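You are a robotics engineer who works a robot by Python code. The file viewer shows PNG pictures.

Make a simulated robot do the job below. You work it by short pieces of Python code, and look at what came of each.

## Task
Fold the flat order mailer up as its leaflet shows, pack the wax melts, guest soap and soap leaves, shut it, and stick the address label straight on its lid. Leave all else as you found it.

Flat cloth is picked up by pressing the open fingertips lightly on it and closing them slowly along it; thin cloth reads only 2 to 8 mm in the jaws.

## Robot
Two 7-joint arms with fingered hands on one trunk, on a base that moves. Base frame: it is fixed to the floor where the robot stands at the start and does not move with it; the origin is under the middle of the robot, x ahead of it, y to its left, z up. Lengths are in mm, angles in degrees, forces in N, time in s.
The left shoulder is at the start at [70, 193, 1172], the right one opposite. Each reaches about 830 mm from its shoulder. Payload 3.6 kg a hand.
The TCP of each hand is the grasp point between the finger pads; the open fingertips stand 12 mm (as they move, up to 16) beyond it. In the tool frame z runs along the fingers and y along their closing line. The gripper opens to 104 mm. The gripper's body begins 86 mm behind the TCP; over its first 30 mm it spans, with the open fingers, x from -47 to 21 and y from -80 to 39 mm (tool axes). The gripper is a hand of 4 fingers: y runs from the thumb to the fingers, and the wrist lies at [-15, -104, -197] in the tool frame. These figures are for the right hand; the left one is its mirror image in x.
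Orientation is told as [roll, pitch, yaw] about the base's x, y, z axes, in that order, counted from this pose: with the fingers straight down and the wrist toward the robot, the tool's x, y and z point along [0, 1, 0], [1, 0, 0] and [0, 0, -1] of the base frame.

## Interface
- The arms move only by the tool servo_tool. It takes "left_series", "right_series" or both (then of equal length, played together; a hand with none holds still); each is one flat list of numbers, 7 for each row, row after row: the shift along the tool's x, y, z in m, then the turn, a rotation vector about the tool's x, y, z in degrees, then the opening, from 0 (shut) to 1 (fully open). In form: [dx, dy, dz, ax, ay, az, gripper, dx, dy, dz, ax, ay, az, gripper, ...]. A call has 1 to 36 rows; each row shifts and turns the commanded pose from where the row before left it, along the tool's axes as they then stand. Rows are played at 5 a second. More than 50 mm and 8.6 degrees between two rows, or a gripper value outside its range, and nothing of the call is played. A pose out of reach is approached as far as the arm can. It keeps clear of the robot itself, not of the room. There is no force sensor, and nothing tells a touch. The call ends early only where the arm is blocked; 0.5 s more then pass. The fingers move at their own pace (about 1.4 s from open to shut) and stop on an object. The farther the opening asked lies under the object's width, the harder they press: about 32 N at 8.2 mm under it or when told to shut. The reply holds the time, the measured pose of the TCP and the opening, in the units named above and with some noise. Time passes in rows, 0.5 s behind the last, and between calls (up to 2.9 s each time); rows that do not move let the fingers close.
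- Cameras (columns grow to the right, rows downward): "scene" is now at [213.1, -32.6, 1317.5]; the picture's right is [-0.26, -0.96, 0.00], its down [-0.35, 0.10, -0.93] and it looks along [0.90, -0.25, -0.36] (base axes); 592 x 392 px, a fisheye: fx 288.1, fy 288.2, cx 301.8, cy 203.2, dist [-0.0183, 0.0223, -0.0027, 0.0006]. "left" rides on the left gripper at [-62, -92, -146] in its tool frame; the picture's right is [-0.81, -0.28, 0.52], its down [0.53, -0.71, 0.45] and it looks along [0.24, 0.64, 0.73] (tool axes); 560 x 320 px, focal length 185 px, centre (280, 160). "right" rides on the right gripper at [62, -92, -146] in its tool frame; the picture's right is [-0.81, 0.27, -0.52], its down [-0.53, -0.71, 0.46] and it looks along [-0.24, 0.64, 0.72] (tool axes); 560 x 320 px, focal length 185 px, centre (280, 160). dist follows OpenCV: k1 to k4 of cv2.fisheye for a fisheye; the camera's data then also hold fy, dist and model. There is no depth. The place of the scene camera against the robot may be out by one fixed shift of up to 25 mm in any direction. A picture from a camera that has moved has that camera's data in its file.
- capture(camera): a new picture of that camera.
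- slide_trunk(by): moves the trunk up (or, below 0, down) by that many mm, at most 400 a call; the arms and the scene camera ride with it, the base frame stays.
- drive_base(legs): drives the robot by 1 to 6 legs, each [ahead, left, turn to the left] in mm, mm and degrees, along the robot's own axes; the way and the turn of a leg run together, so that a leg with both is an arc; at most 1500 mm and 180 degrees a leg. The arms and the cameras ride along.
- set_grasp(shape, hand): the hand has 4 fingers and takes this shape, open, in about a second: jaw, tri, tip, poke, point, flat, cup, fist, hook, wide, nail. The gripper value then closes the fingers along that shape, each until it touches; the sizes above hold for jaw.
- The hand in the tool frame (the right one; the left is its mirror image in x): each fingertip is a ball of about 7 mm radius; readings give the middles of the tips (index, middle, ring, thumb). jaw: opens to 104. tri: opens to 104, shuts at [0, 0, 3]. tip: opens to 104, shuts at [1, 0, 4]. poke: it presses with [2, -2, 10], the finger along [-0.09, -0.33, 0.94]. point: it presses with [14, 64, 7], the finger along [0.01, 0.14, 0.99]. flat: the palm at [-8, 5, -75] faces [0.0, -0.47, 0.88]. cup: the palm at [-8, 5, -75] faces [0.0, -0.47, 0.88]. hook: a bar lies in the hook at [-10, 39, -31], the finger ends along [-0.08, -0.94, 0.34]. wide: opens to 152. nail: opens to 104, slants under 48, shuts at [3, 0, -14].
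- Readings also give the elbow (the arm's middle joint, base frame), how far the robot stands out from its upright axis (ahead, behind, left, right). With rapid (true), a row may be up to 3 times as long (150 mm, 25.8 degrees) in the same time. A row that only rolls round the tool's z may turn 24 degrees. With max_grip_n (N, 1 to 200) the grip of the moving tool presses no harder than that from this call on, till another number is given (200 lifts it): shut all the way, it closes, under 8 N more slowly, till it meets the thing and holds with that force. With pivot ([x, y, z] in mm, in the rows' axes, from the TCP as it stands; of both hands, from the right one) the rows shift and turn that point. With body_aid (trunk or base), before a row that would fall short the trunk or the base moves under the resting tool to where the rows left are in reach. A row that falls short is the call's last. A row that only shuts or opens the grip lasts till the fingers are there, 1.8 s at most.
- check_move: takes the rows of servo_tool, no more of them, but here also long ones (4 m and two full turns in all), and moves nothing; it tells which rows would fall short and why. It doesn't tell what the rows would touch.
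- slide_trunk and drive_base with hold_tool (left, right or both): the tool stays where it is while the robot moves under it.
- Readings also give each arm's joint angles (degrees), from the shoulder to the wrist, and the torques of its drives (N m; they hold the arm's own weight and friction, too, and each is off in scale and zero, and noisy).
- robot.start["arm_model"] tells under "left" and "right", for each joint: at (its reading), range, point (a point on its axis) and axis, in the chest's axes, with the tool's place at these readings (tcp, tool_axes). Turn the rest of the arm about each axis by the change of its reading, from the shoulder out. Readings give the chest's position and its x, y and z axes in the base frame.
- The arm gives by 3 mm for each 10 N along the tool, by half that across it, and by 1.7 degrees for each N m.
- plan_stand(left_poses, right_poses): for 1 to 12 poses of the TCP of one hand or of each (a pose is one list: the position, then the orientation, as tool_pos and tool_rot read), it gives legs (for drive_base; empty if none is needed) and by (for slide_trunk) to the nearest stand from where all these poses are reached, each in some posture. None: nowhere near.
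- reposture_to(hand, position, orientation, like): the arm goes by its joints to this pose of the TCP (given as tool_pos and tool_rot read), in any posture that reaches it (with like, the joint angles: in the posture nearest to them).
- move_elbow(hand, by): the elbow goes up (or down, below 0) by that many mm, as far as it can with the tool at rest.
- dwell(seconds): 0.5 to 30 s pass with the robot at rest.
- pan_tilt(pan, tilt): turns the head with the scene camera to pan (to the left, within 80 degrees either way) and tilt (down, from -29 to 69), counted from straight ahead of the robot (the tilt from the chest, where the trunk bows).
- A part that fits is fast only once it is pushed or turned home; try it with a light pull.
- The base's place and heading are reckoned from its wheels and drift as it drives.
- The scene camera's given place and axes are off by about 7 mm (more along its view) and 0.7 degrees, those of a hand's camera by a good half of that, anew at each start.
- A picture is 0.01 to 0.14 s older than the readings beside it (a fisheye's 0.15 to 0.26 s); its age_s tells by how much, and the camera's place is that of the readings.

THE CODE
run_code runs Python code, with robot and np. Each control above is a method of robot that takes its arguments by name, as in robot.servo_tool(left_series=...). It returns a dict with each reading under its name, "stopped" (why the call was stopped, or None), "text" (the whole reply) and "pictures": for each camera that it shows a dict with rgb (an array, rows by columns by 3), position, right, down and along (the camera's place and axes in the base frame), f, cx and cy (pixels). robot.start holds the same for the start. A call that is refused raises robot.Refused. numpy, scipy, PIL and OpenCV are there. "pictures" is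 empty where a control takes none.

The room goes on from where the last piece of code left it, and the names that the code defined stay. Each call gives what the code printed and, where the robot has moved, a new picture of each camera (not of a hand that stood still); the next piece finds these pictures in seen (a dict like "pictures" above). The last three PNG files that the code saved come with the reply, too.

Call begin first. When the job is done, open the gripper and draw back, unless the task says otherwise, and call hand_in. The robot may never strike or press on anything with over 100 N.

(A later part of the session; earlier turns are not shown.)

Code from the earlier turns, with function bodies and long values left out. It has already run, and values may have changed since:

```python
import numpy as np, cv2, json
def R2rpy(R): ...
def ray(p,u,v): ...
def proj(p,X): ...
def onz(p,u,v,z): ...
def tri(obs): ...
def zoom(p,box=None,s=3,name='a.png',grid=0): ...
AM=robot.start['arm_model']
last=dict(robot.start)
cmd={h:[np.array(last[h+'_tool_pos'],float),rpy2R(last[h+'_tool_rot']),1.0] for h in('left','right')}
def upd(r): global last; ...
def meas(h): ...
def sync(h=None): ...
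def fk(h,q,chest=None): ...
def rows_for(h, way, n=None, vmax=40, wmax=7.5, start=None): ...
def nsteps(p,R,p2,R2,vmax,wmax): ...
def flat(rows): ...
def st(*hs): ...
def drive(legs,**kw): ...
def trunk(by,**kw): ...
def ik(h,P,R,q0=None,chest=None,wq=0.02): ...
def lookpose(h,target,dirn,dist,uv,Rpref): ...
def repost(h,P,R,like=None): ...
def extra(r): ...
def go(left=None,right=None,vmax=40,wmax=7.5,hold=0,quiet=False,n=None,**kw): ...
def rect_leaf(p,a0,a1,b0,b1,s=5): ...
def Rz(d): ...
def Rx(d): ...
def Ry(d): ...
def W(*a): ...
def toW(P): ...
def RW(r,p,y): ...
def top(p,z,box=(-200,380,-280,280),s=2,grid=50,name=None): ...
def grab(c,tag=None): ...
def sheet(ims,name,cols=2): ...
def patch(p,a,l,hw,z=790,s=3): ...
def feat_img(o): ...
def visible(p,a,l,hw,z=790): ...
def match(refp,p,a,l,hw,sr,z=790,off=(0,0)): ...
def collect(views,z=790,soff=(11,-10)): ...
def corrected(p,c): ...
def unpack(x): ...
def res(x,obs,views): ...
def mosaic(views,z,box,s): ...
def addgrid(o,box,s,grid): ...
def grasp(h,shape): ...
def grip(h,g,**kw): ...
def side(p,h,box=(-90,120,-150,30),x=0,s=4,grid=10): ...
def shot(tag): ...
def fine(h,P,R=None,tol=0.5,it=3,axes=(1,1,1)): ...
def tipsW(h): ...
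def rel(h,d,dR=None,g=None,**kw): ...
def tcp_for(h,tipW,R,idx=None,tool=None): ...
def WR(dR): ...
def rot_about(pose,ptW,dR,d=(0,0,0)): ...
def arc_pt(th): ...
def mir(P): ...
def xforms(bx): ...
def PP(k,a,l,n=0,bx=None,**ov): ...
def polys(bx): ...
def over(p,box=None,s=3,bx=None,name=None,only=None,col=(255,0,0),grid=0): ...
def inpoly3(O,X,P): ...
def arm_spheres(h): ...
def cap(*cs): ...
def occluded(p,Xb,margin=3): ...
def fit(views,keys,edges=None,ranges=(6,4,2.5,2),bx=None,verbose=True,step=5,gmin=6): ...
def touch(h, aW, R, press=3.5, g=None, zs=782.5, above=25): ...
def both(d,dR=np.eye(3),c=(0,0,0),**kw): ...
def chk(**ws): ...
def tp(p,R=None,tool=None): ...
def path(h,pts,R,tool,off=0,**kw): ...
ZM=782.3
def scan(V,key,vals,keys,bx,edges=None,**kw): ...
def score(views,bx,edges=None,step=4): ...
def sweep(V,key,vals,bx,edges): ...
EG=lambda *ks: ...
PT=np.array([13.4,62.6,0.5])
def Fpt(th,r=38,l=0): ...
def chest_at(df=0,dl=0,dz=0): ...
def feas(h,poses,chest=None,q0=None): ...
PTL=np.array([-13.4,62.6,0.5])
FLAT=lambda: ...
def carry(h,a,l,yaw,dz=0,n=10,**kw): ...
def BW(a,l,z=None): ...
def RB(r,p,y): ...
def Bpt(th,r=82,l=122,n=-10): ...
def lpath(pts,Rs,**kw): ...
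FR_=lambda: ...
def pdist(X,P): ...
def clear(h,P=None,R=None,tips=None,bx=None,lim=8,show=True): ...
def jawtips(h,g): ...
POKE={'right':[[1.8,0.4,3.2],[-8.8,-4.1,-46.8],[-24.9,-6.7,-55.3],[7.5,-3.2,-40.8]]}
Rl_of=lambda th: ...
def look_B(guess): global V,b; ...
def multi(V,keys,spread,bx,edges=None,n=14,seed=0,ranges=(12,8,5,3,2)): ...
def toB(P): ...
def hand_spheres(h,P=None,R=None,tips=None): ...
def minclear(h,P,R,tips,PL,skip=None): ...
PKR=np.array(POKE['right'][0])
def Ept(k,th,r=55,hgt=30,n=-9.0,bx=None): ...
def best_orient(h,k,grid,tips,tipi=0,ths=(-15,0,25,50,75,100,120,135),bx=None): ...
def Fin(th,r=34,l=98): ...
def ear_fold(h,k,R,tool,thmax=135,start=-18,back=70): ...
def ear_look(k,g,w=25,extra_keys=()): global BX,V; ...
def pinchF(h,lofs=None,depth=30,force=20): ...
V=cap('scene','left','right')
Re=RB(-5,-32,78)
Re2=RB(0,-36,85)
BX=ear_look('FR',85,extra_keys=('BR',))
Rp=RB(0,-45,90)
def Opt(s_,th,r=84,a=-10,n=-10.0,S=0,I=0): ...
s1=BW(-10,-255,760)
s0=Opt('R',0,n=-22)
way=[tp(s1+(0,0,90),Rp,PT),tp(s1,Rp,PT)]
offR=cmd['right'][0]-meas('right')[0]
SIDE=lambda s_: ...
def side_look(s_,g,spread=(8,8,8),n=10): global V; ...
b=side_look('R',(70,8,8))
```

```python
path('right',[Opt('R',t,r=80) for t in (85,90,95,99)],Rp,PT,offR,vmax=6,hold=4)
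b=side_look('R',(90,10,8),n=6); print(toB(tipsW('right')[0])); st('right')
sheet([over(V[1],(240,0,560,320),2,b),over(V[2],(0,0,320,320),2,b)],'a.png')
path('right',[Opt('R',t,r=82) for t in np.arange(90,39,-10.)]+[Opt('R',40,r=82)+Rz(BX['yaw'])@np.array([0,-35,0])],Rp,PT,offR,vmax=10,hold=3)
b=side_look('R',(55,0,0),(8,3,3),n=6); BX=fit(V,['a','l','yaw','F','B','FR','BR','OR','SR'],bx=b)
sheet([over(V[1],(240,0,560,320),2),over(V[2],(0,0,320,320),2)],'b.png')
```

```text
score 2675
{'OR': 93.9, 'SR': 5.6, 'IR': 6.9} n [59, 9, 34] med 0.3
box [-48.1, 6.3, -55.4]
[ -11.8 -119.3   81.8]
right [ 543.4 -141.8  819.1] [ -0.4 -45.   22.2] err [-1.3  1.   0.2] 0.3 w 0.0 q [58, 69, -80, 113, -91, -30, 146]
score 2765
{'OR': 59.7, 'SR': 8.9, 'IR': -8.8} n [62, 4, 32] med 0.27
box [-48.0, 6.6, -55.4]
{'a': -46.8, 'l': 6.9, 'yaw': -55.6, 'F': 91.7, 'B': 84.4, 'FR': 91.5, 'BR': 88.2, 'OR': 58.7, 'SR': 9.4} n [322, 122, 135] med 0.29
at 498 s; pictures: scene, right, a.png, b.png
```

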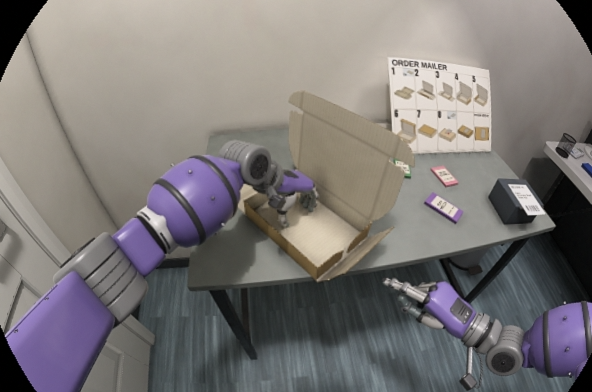

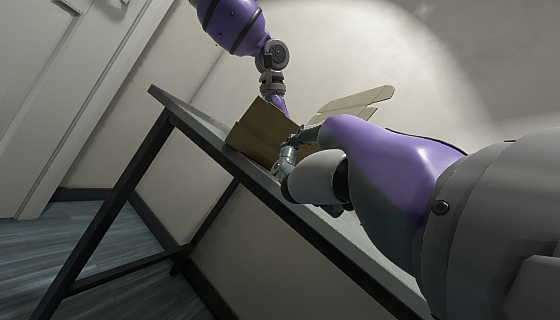

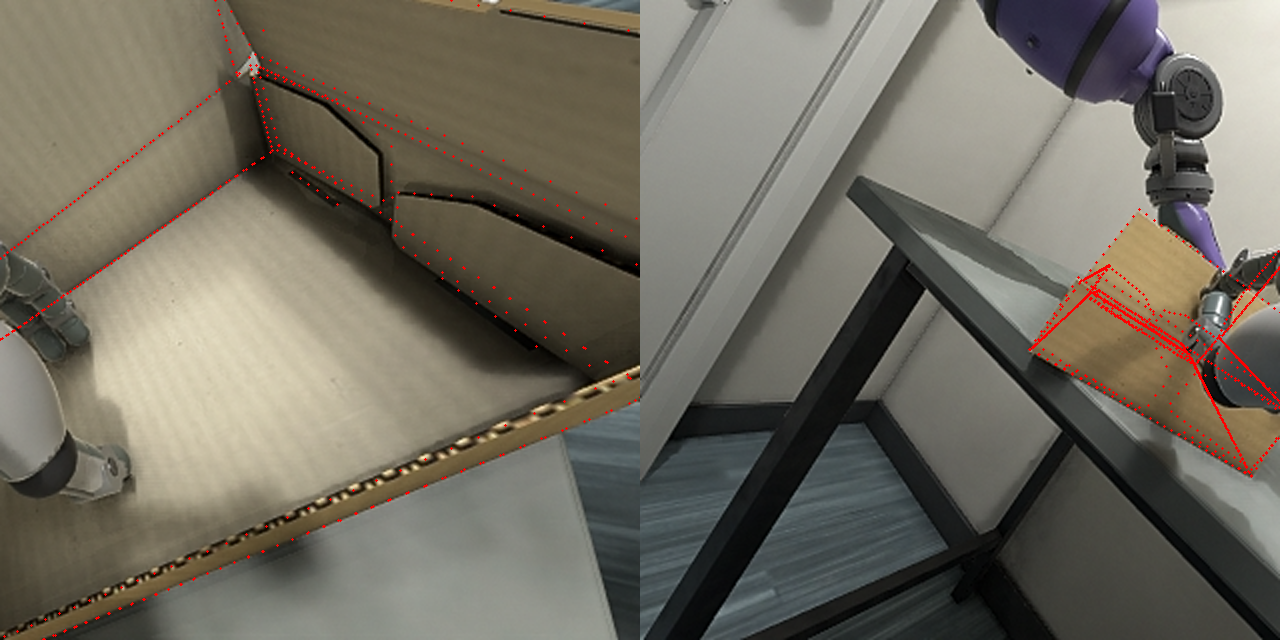

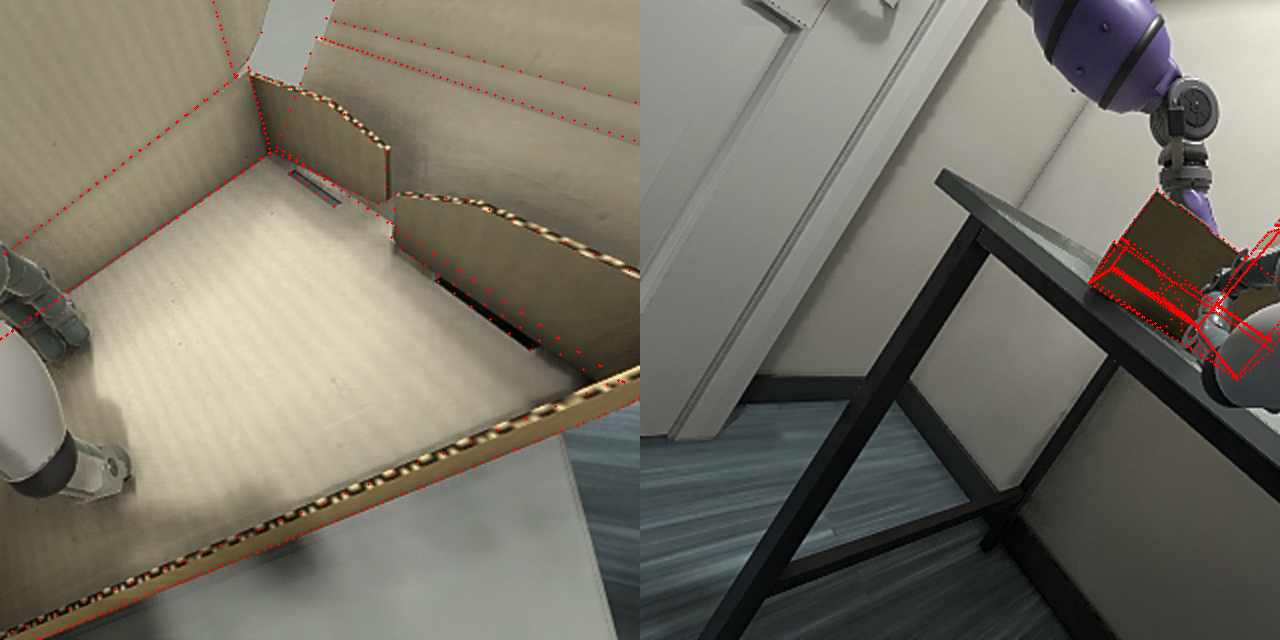

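```python
BX.update(OR=60,SR=0,IR=0)
go(right=[(cmd['right'][0]+np.array([0,-30,80]),None,None),(W(-220,-250,940),RW(0,-20,25),None)],vmax=30)
rel('left',(0,0,20),vmax=8)
go(left=(W(BW(-5,20,870)),None,0.3),vmax=20,quiet=True)
Rg=RB(0,0,0); gp=PP('F',-78.5-30,-8,-1)
poses=[rot_about((W(gp),Rg),(BX['a'],BX['l'],0),Rz(dy),(0,90*dy/78,0)) for dy in(0,25,50,78)]
assert chk(left=[(W(gp+(0,0,60)),Rg,None)]+[(*p_,None) for p_ in poses])
pinchF('left')
carry('left',-48,95,20,dz=1.5,n=18,vmax=10,wmax=3)
go(left=(None,None,0.3),hold=3,quiet=True); rel('left',(0,0,70),vmax=15)
V=cap('scene','left','right')
BX=multi(V,['a','l','yaw','F','B'],[12,12,6,3,2],BX,n=10)
over(V[0],(100,60,400,330),3,name='a.png')
```

```text
right [ 470.8 -289.7  938.2] [ -0.2 -19.8  13. ] err [ 0.2  2.3 -1.8] 0.4 w 0.0 q [41, 110, -46, 128, -56, -4, 145]
every row is in reach
left [635.  -14.1 813.5] [-0.5  0.   7.8] err [ 0.7 -1.7  2.1] 0.4 w 0.0 q [68, 8, -60, 95, 3, -101, 77]
score 16500
{'a': -52.7, 'l': 101.4, 'yaw': 26.3, 'F': 92.3, 'B': 83.6} n [83, 240, 354] med 0.54
at 522 s; pictures: scene, right, left, a.png
```

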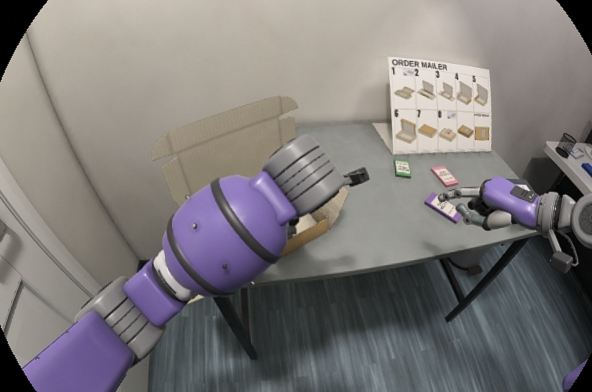

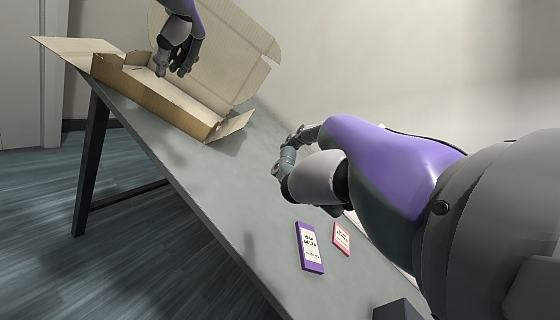

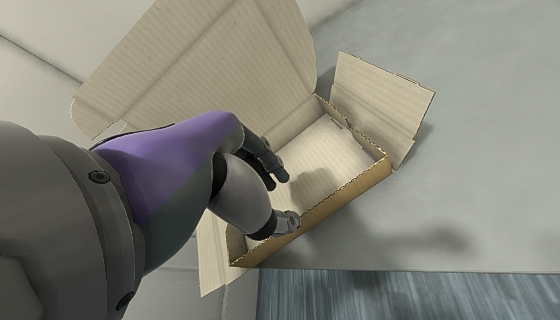

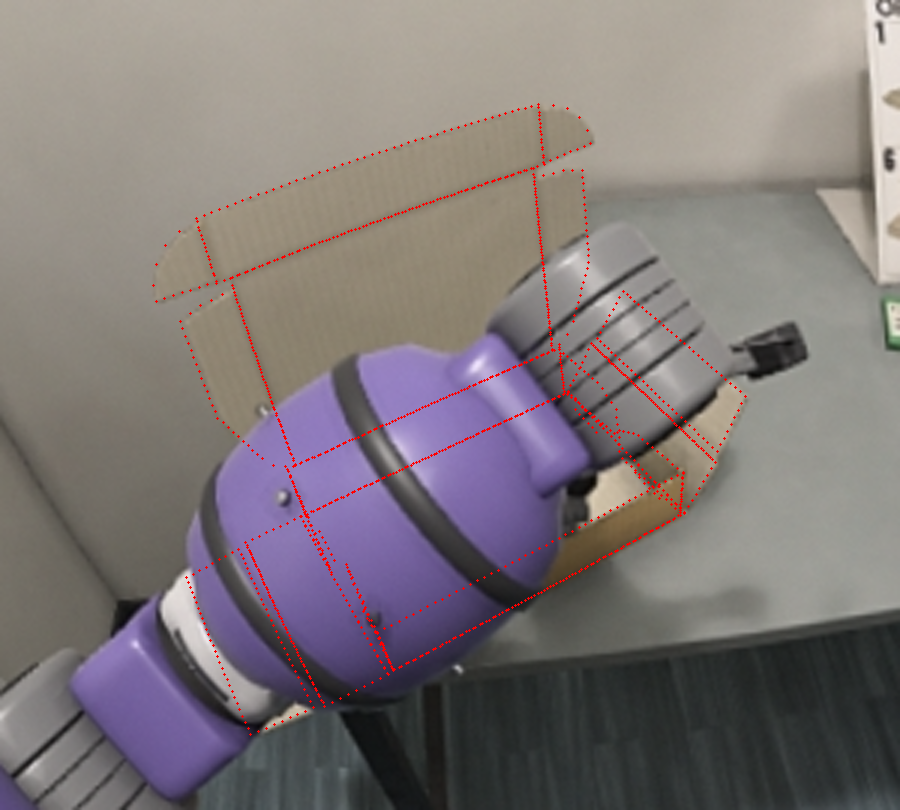

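```python
Rp=RB(0,-45,-90)
go(left=[(W(BW(-90,120,920)),RB(0,-10,-40),None),tp(BW(-10,265,890),RB(0,-40,-90),PTL)],vmax=30,max_grip_n=200)
grasp('left','point'); grasp('right','jaw')
go(right=[(W(BW(-110,-60,930)),RB(0,-5,0),0.6),(W(BW(0,-25,880)),RB(0,0,0),0.6)],vmax=30,hold=2,max_grip_n=200)
V=cap('scene','left','right'); BX=fit(V,['a','l','yaw','F','B','FL','BL'])
touch('right',BW(0,-25)[:2],RB(0,0,0),7,above=30); print(last['right_fingertips'])
Rp=RB(0,-45,-90)
s1=BW(-10,255,760); s0=Opt('L',0,r=86,n=-22)
way=[tp(s1+(0,0,90),Rp,PTL),tp(s1,Rp,PTL)]
print(s0)
chk(left=way+[tp(s0,Rp,PTL)]+[tp(Opt('L',t),Rp,PTL) for t in(30,60,90,110)])
```

```text
left [638.5 320.9 851.2] [  0.  -40.7 -76. ] err [1.1 0.7 1.1] 0.7 w 29.0 q [89, 78, -102, 82, 11, 58, 49]
NOTE: right hand out of reach, approached as far as the arm can: row 13 (row 13: joint 1, 2 at its end (1 is at the shoulder); short by 23.0 mm and 1.0 degrees)
left [638.2 320.5 851.4] [  0.1 -40.6 -76.3] err [0.8 0.3 1.3] 0.6 w 96.0 q [92, 78, -105, 82, 12, 58, 48]
right [674.8 -32.7 901. ] [-0.4 -2.1 14. ] err [0. 0. 0.] 0.0 w 63.7 q [-66, 147, 81, 102, 52, -53, 55]
Traceback (most recent call last):
  File "code74", line 5, in <module>
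    go(right=[(W(BW(-110,-60,930)),RB(0,-5,0),0.6),(W(BW(0,-25,880)),RB(0,0,0),0.6)],vmax=30,hold=2,max_grip_n=200)
    ~~^^^^^^^^^^^^^^^^^^^^^^^^^^^^^^^^^^^^^^^^^^^^^^^^^^^^^^^^^^^^^^^^^^^^^^^^^^^^^^^^^^^^^^^^^^^^^^^^^^^^^^^^^^^^^
  File "code10", line 28, in go
    st(); raise RuntimeError('move ended early')
          ^^^^^^^^^^^^^^^^^^^^^^^^^^^^^^^^^^^^^^
RuntimeError: move ended early
at 532 s; pictures: scene, right, left
```

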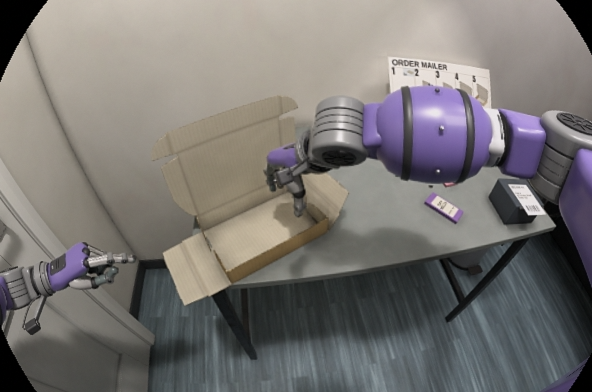

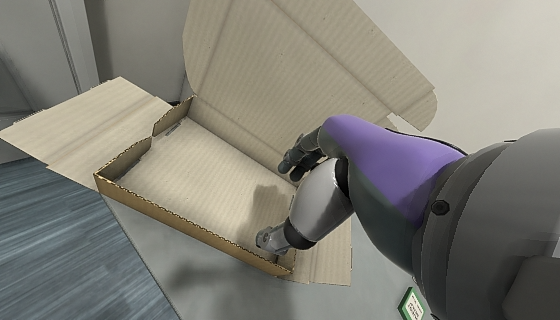

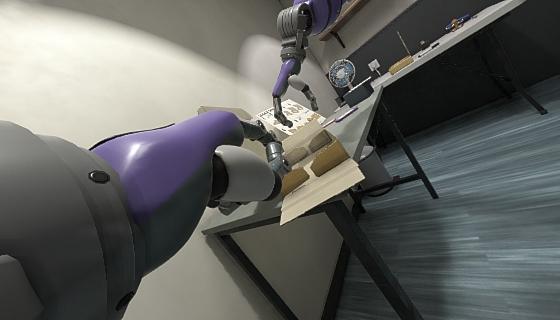

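```python
sync()
go(right=(W(-150,-110,940),RW(0,-3,22),None),vmax=30)
def good_q(h,P,R,seeds=None):
    best=None
    for q0 in seeds or ([60,30,-45,100,20,-80,40],[50,35,-20,90,100,-60,-50],[50,35,-40,90,-40,50,70],[70,25,-55,90,60,-70,0]):
        q,e=ik(h,P,R,q0,wq=0.05); rg=np.array(AM[h]['range']); mg=np.minimum(q-rg[:,0],rg[:,1]-q)
        c=e*50+np.sum(np.maximum(0,35-mg)**2)/20+max(0,q[1]-50)**2/20+max(0,25-abs(q[5]))**2/20
        if best is None or c<best[0]: best=(c,q,e)
    return best[1],best[2]
def home(h,P,R,seeds=None):
    q,e=good_q(h,P,R,seeds); print('want',q.round(),round(e,2)); return repost(h,P,R,q)
home('right',W(-170,-90,950),RW(0,-3,22))
```

```text
right [ 567.9 -170.8  938.9] [ 0.4 -3.1  9.5] err [-1.1 -0.5 -1.1] 0.4 w 63.7 q [-42, 116, 60, 125, 58, -45, 53]
want [ 63.  49. -29. 130.  50. -86.  30.] 0.05
right [ 553.9 -146.9  949.2] [ 0.  -2.9  9.8] err [0. 0. 0.] 0.0 w 63.7 q [63, 48, -28, 130, 50, -87, 29]
at 537 s; pictures: scene, right
```

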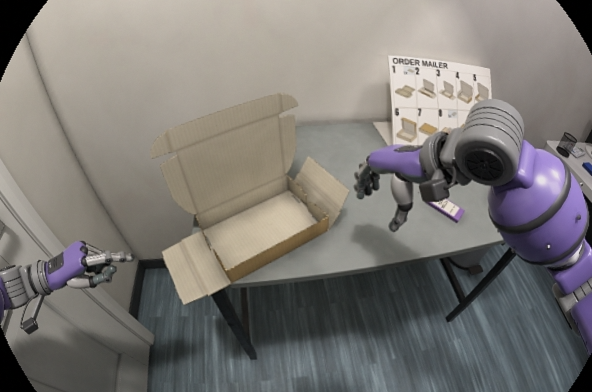

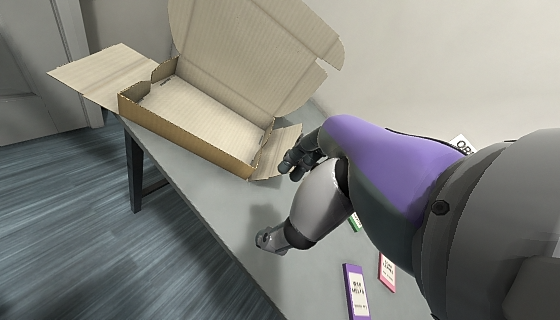

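```python
go(right=[(W(BW(-60,-30,920)),RB(0,0,0),0.6),(W(BW(0,-25,880)),RB(0,0,0),0.6)],vmax=30,hold=2,max_grip_n=200)
V=cap('scene','left','right'); BX=fit(V,['a','l','yaw','F','B','FL','BL'])
touch('right',BW(0,-25)[:2],RB(0,0,0),7,above=30); print(last['right_fingertips'])
Rp=RB(0,-45,-90)
s1=BW(-10,255,760); s0=Opt('L',0,r=86,n=-22)
way=[tp(s1+(0,0,90),Rp,PTL),tp(s1,Rp,PTL)]
full=[w[:2] for w in way]+[tp(s0,Rp,PTL)[:2]]+[tp(Opt('L',t),Rp,PTL)[:2] for t in(45,90,130)]+[(W(BW(-5,105,830)),RB(0,p_,-90)) for p_ in(-45,-20,0,20)]
for x in feas('left',full,q0=[35,45,-10,76,130,-55,-90]): print(x)
```

```text
right [716.2  -5.7 881.6] [ 0.   0.  13.6] err [0.8 3.3 1.6] 0.3 w 63.7 q [79, 14, -48, 88, 33, -78, 22]
{'a': -53.3, 'l': 99.9, 'yaw': 26.6, 'F': 91.9, 'B': 83.8, 'FL': 90.3, 'BL': 86.3} n [316, 268, 225] med 0.47
right touch [-40.5  79.  793.9] tips z [790.5 790.6 793.6 790.7]
[[6.3, 38.6, 3.5], [-10.9, 37.1, 3.3], [-26.9, 39.2, 0.2], [0.3, -39.2, 3.1]]
(0.0, [28, 48, -3, 74, 136, -71, -102])
(0.0, [39, 39, -9, 48, 132, -81, -116])
(0.0, [39, 36, -11, 54, 130, -75, -113])
(0.0, [34, 42, -9, 75, 130, -65, -99])
(0.0, [38, 41, -14, 83, 126, -57, -91])
(0.0, [43, 35, -19, 80, 121, -53, -90])
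(0.0, [44, 36, -21, 85, 119, -49, -85])
(0.0, [55, 41, -32, 95, 86, -53, -46])
(0.0, [68, 38, -41, 94, 69, -70, -28])
(0.0, [80, 29, -51, 86, 61, -87, -21])
at 543 s; pictures: scene, right
```

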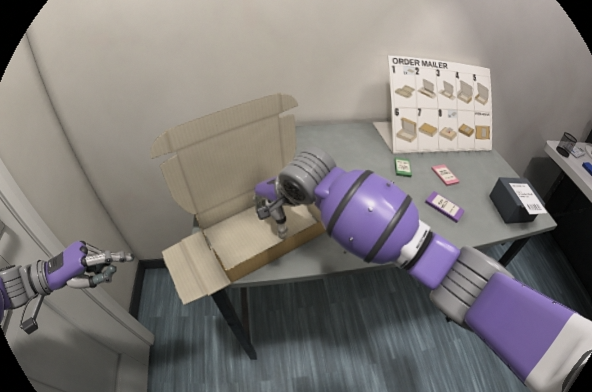

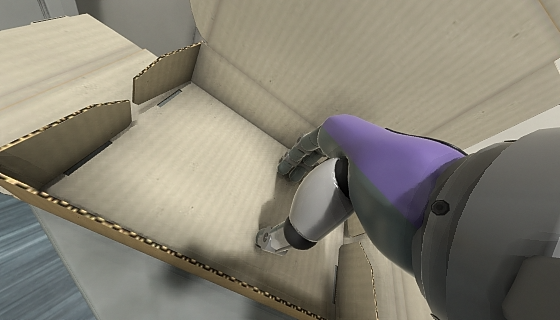

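```python
pf=tp(BW(-30,330,940),Rp,PTL)
go(left=pf,vmax=30)
q,e=ik('left',pf[0],Rp,[28,48,-3,74,136,-71,-102]); print(q,e)
repost('left',pf[0],Rp,q)
assert chk(left=way+[tp(s0,Rp,PTL)]+[tp(Opt('L',t),Rp,PTL) for t in(30,60,90,110)])
go(left=way,vmax=25,hold=1)
fine('left',way[-1][0],Rp,tol=0.8); offL=cmd['left'][0]-meas('left')[0]
path('left',[s0],Rp,PTL,offL,vmax=12)
path('left',[Opt('L',t,r=85-t*0.03) for t in np.arange(0,101,5.)],Rp,PTL,offL,vmax=9,hold=3)
b=side_look('L',(90,8,8),n=6); print(toB(tipsW('left')[0])); st('left')
sheet([over(V[1],(240,0,560,320),2,b),over(V[2],(0,0,320,320),2,b)],'a.png')
```

```text
left [600.8 371.2 895.8] [  0.4 -44.7 -76. ] err [ 0.1 -1.8 -0.3] 0.4 w 96.0 q [87, 89, -99, 86, 12, 67, 50]
[  9.3  56.3  19.4  85.8 141.4 -76.2 -93. ] 0.009378377836706472
left [601.3 373.7 895.4] [  0.1 -44.8 -75.9] err [0. 0. 0.] 0.0 w 96.0 q [10, 56, 20, 86, 140, -77, -92]
every row is in reach
left [636.7 303.6 717.2] [ -0.1 -45.1 -75.9] err [-1.8 -1.6  1.1] 0.2 w 96.0 q [38, 37, -4, 49, 126, -82, -114]
score 2311
{'OL': 91.9, 'SL': 11.6, 'IL': 5.5} n [55, 34, 15] med 0.47
box [-53.6, 100.2, 26.1]
[ -8.8 119.3  82.1]
left [673.5 173.3 819.7] [ -0.1 -45.2 -75.9] err [-0.6  0.2 -0.6] 0.3 w 0.0 q [39, 37, -11, 82, 120, -58, -88]
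at 558 s; pictures: scene, right, left, a.png
```

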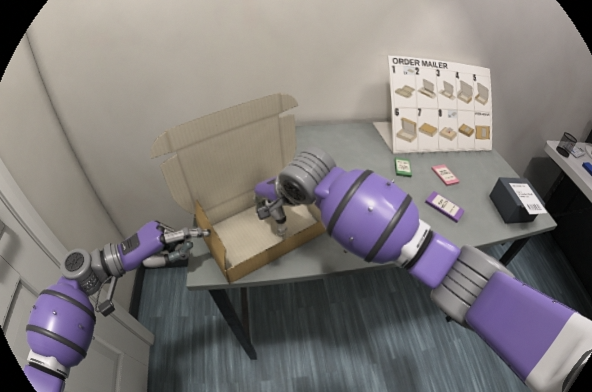

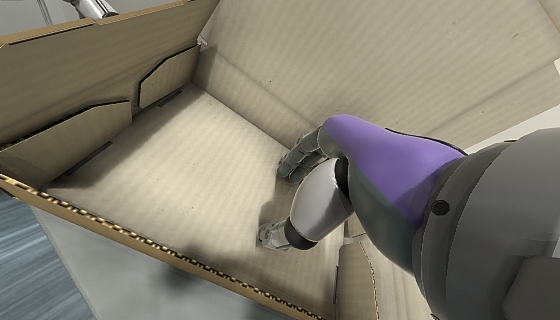

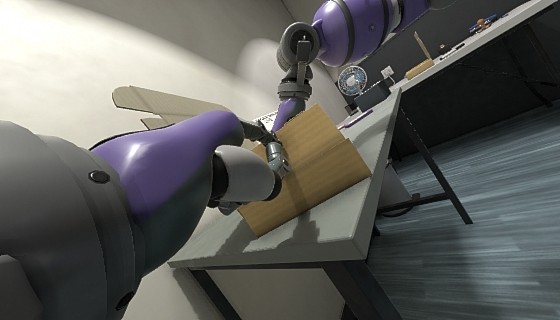

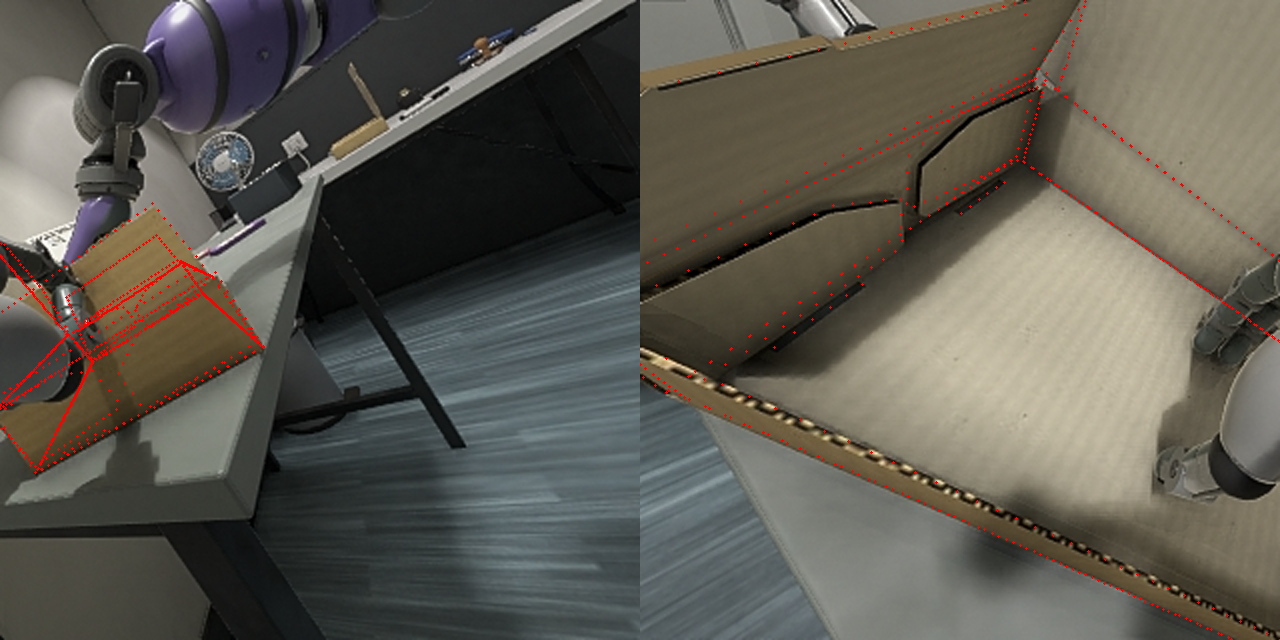

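```python
def Ipt(s_,phi,d=34,a=-10,n=-9.0,O=91):
    sg=1 if s_=='L' else -1
    return PP('I'+s_,a,sg*(176+d),n,**{'O'+s_:O,'S'+s_:phi/2,'I'+s_:phi/2})
print(toB(Ipt('L',17,30)),toB(Ipt('L',95,35)))
phs=np.arange(24,66,7.)
RI=lambda ph,sg=1: RB(0,np.interp(ph,[17,90],[-45,-20]),-90*sg)
go(left=[(W(Ipt('L',f,np.interp(f,[17,90],[30,35]),O=92))-RI(f)@PTL+offL,RI(f),None) for f in phs],vmax=6,hold=1,quiet=True)
b=side_look('L',(91,30,30),(3,8,8),n=6); print(toB(tipsW('left')[0]))
sheet([over(V[1],(240,0,560,320),2,b),over(V[2],(0,0,320,320),2,b)],'a.png')
phs=np.arange(66,103,7.)
go(left=[(W(Ipt('L',f,np.interp(f,[17,90],[30,35]),O=92))-RI(f)@PTL+offL,RI(f),None) for f in phs],vmax=6,hold=1,quiet=True)
b=side_look('L',(90,50,50),(3,8,8),n=6); print(toB(tipsW('left')[0]))
sheet([over(V[1],(240,0,560,320),2,b),over(V[2],(0,0,320,320),2,b)],'b.png')
```

```text
[-10.  118.8  85.7] [-10.   79.7  57.4]
score 3837
{'OL': 89.2, 'SL': 37.9, 'IL': 14.0} n [53, 35, 44] med 0.5
box [-52.4, 99.2, 26.5]
[-7.4 92.7 80.7]
score 3417
{'OL': 94.4, 'SL': 67.2, 'IL': 17.1} n [53, 23, 42] med 0.32
box [-54.0, 101.2, 25.8]
[-9.2 78.3 54.5]
at 562 s; pictures: scene, left, a.png, b.png
```

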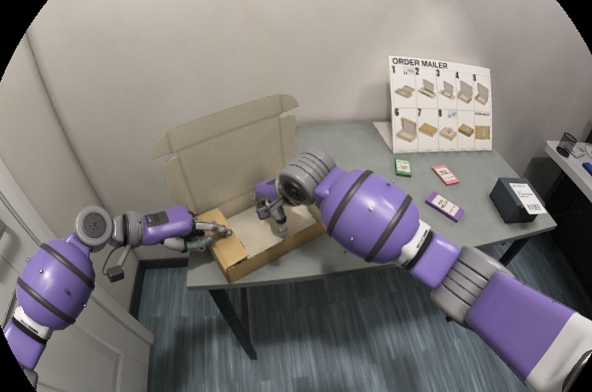

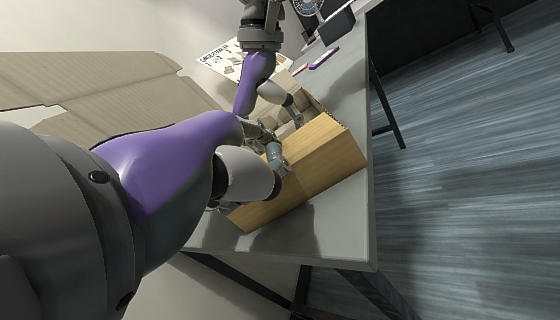

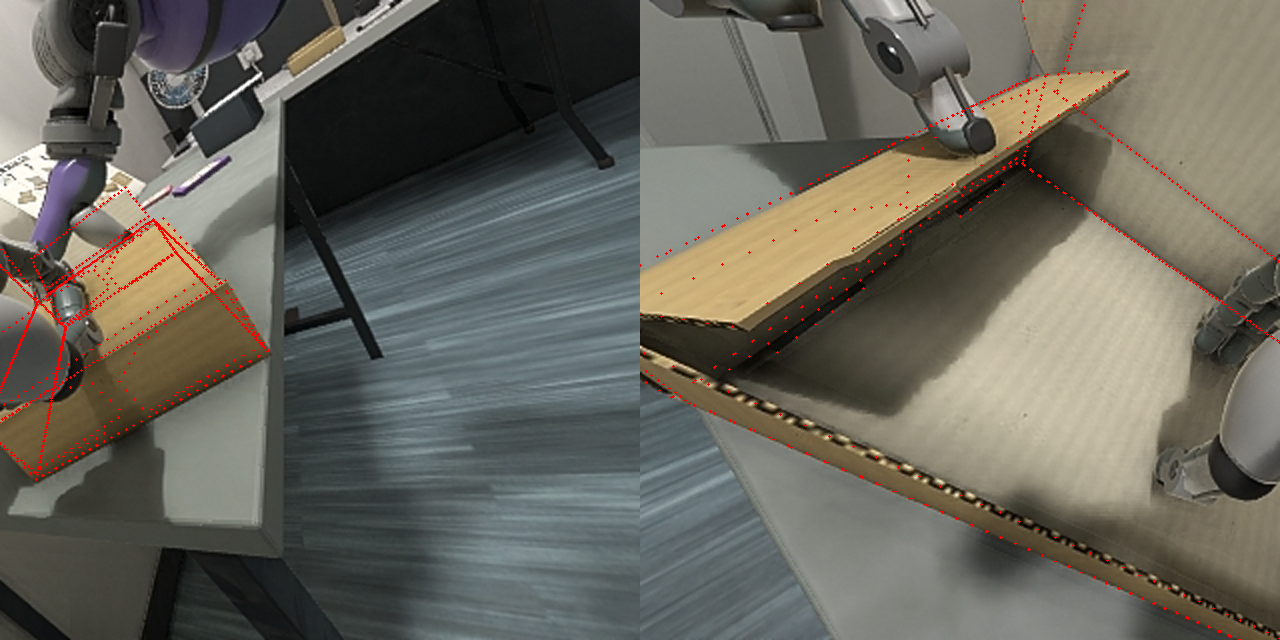

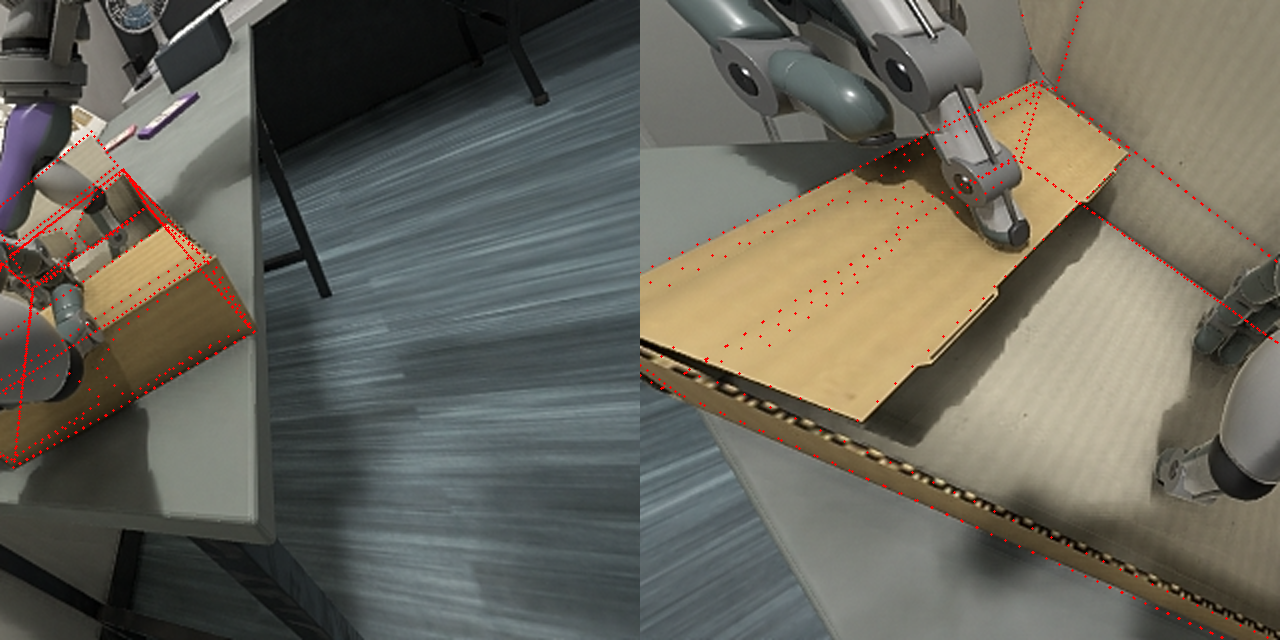

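```python
pts=[Ipt('L',f,34,O=91) for f in(85,70,55)]+[Ipt('L',40,32,O=o) for o in(85,70,55,40)]
Rs_=[RI(f) for f in(85,70,55,50,50,50,50)]
go(left=[(W(p)-R@PTL+offL,R,None) for p,R in zip(pts,Rs_)],vmax=8,hold=2,quiet=True)
rel('left',Rz(BX['yaw'])@np.array([0,45,15]),vmax=15)
grasp('left','jaw'); grip('left',0.365,hold=2); print(last['left_gripper_width'],last['left_fingertips'])
b=side_look('L',(60,35,3),(6,12,8),n=10); BX.update({k:b[k] for k in('OL','SL','IL')})
BX=fit(V,['a','l','yaw','F','B','FL','BL','OL','SL','IL'])
sheet([over(V[1],(240,0,560,320),2),over(V[2],(0,0,320,320),2)],'b.png')
```

```text
36.6 [[-5.5, 26.0, 4.2], [10.3, 26.5, 4.4], [26.5, 26.6, -0.3], [-0.4, -26.4, 2.5]]
score 2899
{'OL': 68.0, 'SL': 41.7, 'IL': 2.5} n [54, 34, 12] med 0.57
box [-53.0, 98.8, 26.6]
{'a': -51.8, 'l': 100.0, 'yaw': 26.7, 'F': 91.0, 'B': 85.0, 'FL': 90.9, 'BL': 87.3, 'OL': 67.8, 'SL': 44.8, 'IL': -0.3} n [218, 159, 134] med 0.44
at 570 s; pictures: scene, left, b.png
```

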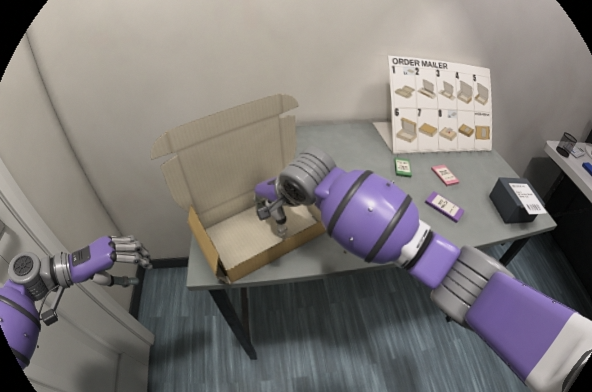

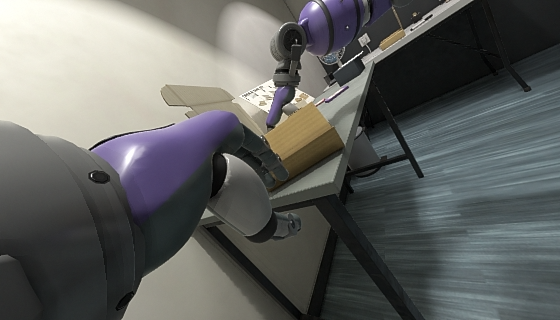

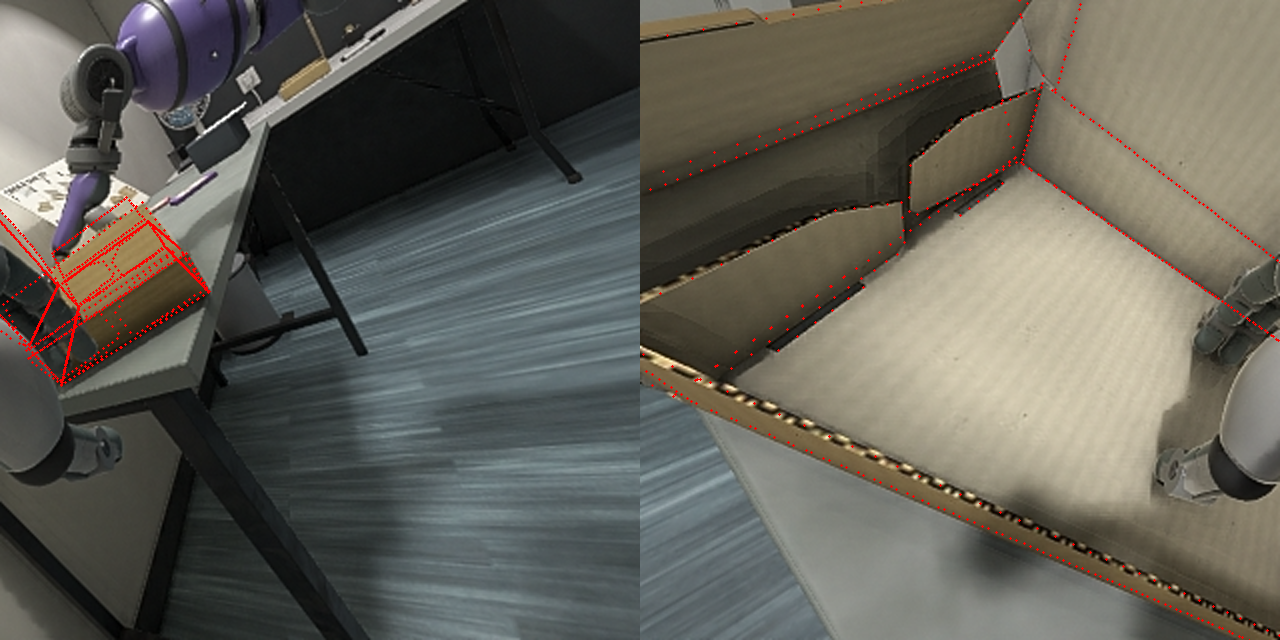

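```python
sheet([zoom(V[1],(250,90,360,200),6,None),zoom(V[2],(100,0,210,110),6,None)],'a.png')
def UZ(s_,u,z,a=-5):
    sg=1 if s_=='L' else -1
    return BW(a,sg*(121.5-u),ZM+z)
def jaw_pose(s_,Tc,pitch,w,a=-5):
    # thumb tip centre at Tc=(u,z), opening w mm
    sg=1 if s_=='L' else -1; R=RB(0,pitch,-90*sg)
    return W(UZ(s_,*Tc,a))-R@np.array([0,-(7.6+w/2),2.5]),R
def jaw_from_finger(s_,Fc,pitch,w,a=-5):
    sg=1 if s_=='L' else -1; R=RB(0,pitch,-90*sg)
    return W(UZ(s_,*Fc,a))-R@np.array([0,(7.6+w/2),4.3]),R
def Iuz(O,S,I,d,n=9):
    o=np.radians(O); s=o+np.radians(S); i=s+np.radians(I); e=lambda t:np.array([-np.cos(t),np.sin(t)])
    return 47.5*e(o)+7*e(s)+d*e(i)+n*np.array([-np.sin(i),-np.cos(i)])
for x in[(68,44,0,30),(90,44,0,30),(90,60,10,34),(90,72,18,35),(90,90,30,35),(90,90,45,35),(90,90,60,33),(90,90,90,30)]:
    F_=Iuz(*x); v=F_-(-9,40); print(x,F_,np.hypot(*v).round(1),np.degrees(np.arctan2(-v[1],v[0])).round(1))
```

```text
(68, 44, 0, 30) [-12.3  81.7] 41.8 -94.5
(90, 44, 0, 30) [19.2 80.4] 49.3 -55.0
(90, 60, 10, 34) [34.9 71.1] 53.8 -35.3
(90, 72, 18, 35) [41.7 58.7] 54.0 -20.2
(90, 90, 30, 35) [41.8 37.8] 50.9 2.5
(90, 90, 45, 35) [38.1 29.1] 48.4 13.0
(90, 90, 60, 33) [31.3 23.4] 43.6 22.4
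(90, 90, 90, 30) [16.  17.5] 33.6 42.0
at 570 s; pictures: a.png
```

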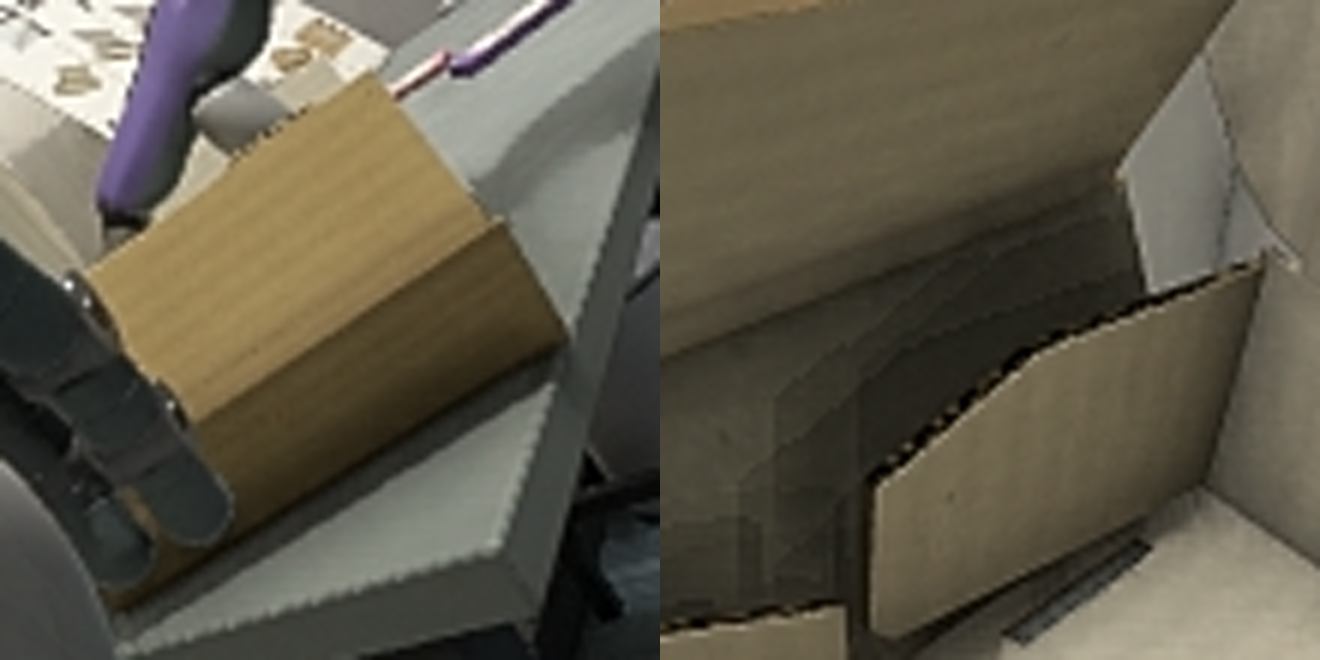

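```python
w0=36.6
wayA=[(*jaw_from_finger('L',(-45,84),-36,w0),None)]
wayB=[(*jaw_from_finger('L',F_,-36,w0),None) for F_ in[(-14,81),(4,82),(19,79),(29,75)]]+[(*jaw_pose('L',(-9,40),p_,w0),None) for p_ in(-36,-30,-24)]
wayC=[(*jaw_pose('L',(-9,40),p_,w0),None) for p_ in(-18,-12,-6,0)]
assert chk(left=wayA+wayB+wayC+[(*jaw_pose('L',(-9,28),18,12),None)])
for w_ in(wayB[-1],wayC[-1]): clear('left',w_[0],w_[1],bx=dict(BX,OL=90,SL=80,IL=20),lim=6)
go(left=wayA,vmax=20,hold=1,quiet=True)
fine('left',wayA[0][0],wayA[0][1],tol=0.7); offL=cmd['left'][0]-meas('left')[0]
addoff=lambda ws,o:[(w[0]+o,*w[1:]) for w in ws]
def uz(h,s_):
    t=toB(tipsW(h)); return np.c_[121.5-np.abs(t[:,1]),t[:,2]].round(1).tolist()
go(left=addoff(wayB,offL),vmax=6,wmax=3,hold=1,quiet=True); print(uz('left','L'))
b=side_look('L',(90,70,18),(3,8,8),n=5)
sheet([over(V[1],(240,0,560,320),2,b),over(V[2],(0,0,320,320),2,b)],'a.png')
go(left=addoff(wayC,offL),vmax=6,wmax=3,hold=1,quiet=True); print(uz('left','L'),last['left_gripper_width'])
b=side_look('L',(90,90,28),(3,10,10),n=6)
sheet([over(V[1],(240,0,560,320),2,b),over(V[2],(0,0,320,320),2,b)],'b.png')
```

```text
every row is in reach
left {'OL': (1, [0, -26, 2]), 'SL': (4, [0, -26, 2])}
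left {'OL': (2, [0, -26, 2]), 'SL': (4, [0, -26, 2]), 'IL': (-7, [26, 27, 0])}
[[39.2, 60.3], [39.7, 60.3], [37.8, 64.6], [-9.9, 40.3]]
score 3102
{'OL': 94.2, 'SL': 90.0, 'IL': -13.9} n [35, 37, 40] med 0.51
box [-52.9, 101.0, 26.2]
[[42.0, 38.0], [42.5, 37.9], [42.6, 42.6], [-10.9, 40.0]] 37.4
score 1608
{'OL': 93.8, 'SL': 109.9, 'IL': -5.2} n [18, 26, 14] med 0.63
box [-52.9, 100.1, 25.6]
at 580 s; pictures: scene, left, a.png, b.png
```

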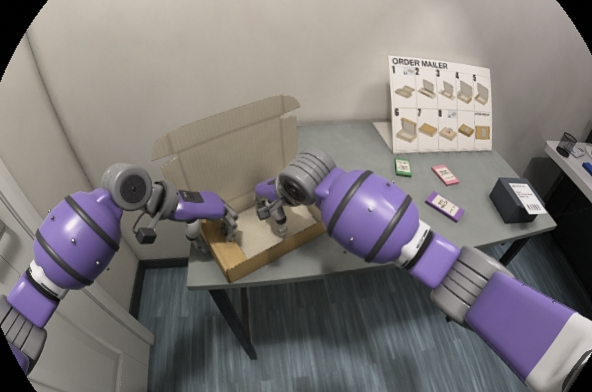

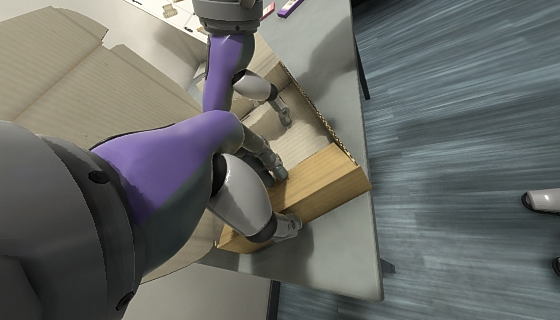

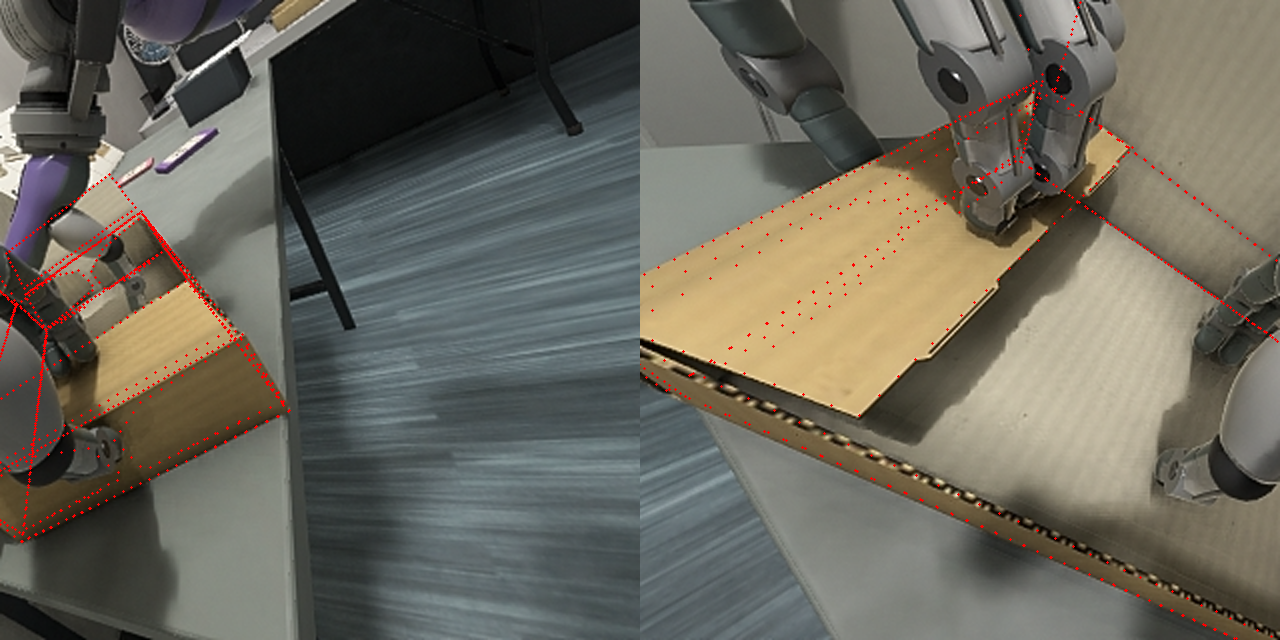

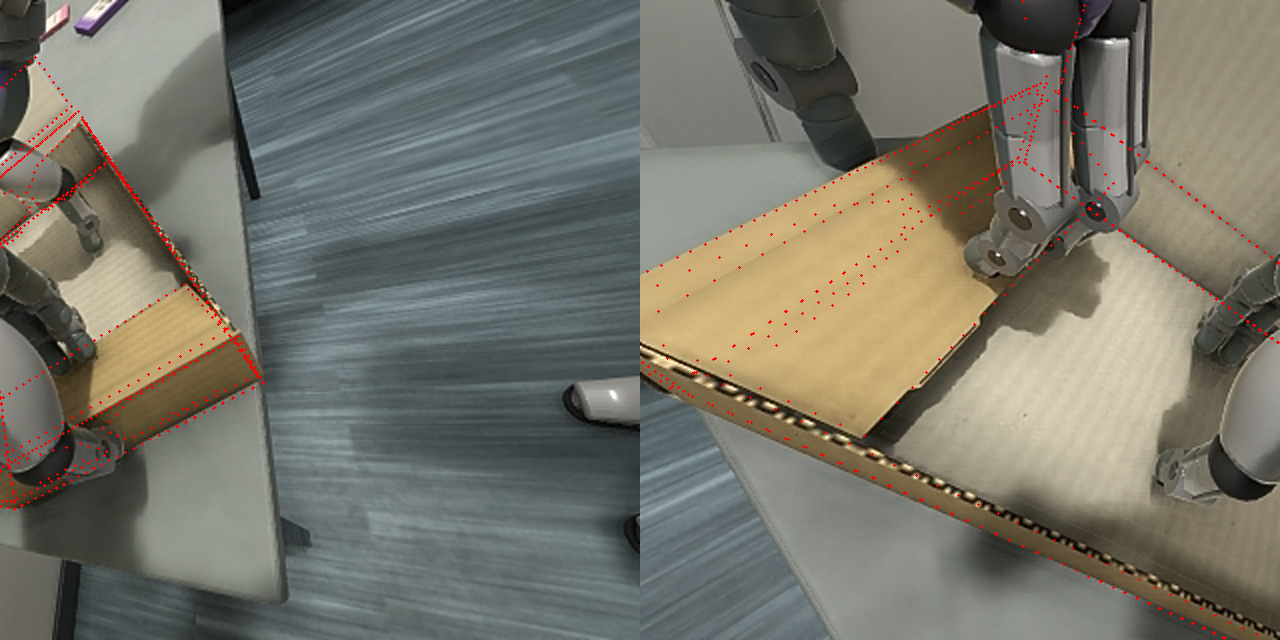

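```python
G=lambda w:(w+1.3)/104
def roll_step(h,s_,Tc,p_,w,o,**kw):
    P,R=jaw_pose(s_,Tc,p_,w); go(**{h:(P+o,R,G(w))},vmax=3,wmax=3,hold=2,quiet=True,**kw); print(uz(h,s_),last[h+'_gripper_width'],toW(meas('right' if h=='left' else 'left')[0]))
ims=[]
for Tc,p_,w in[((-9,34),5,31),((-9,31),10,25)]:
    roll_step('left','L',Tc,p_,w,offL,max_grip_n=25)
    V=cap('scene','left','right'); ims+=[zoom(V[1],(200,100,400,280),3,None),zoom(V[2],(0,20,260,250),2.35,None)]
sheet(ims,'a.png')
```

```text
[[36.3, 28.7], [35.4, 29.9], [36.5, 33.4], [-12.3, 34.6]] 31.1 [-40.6  79.2 793.7]
[[27.9, 24.7], [28.9, 25.7], [26.4, 28.8], [-6.2, 32.5]] 25.1 [-40.6  79.2 793.7]
at 582 s; pictures: scene, left, a.png
```

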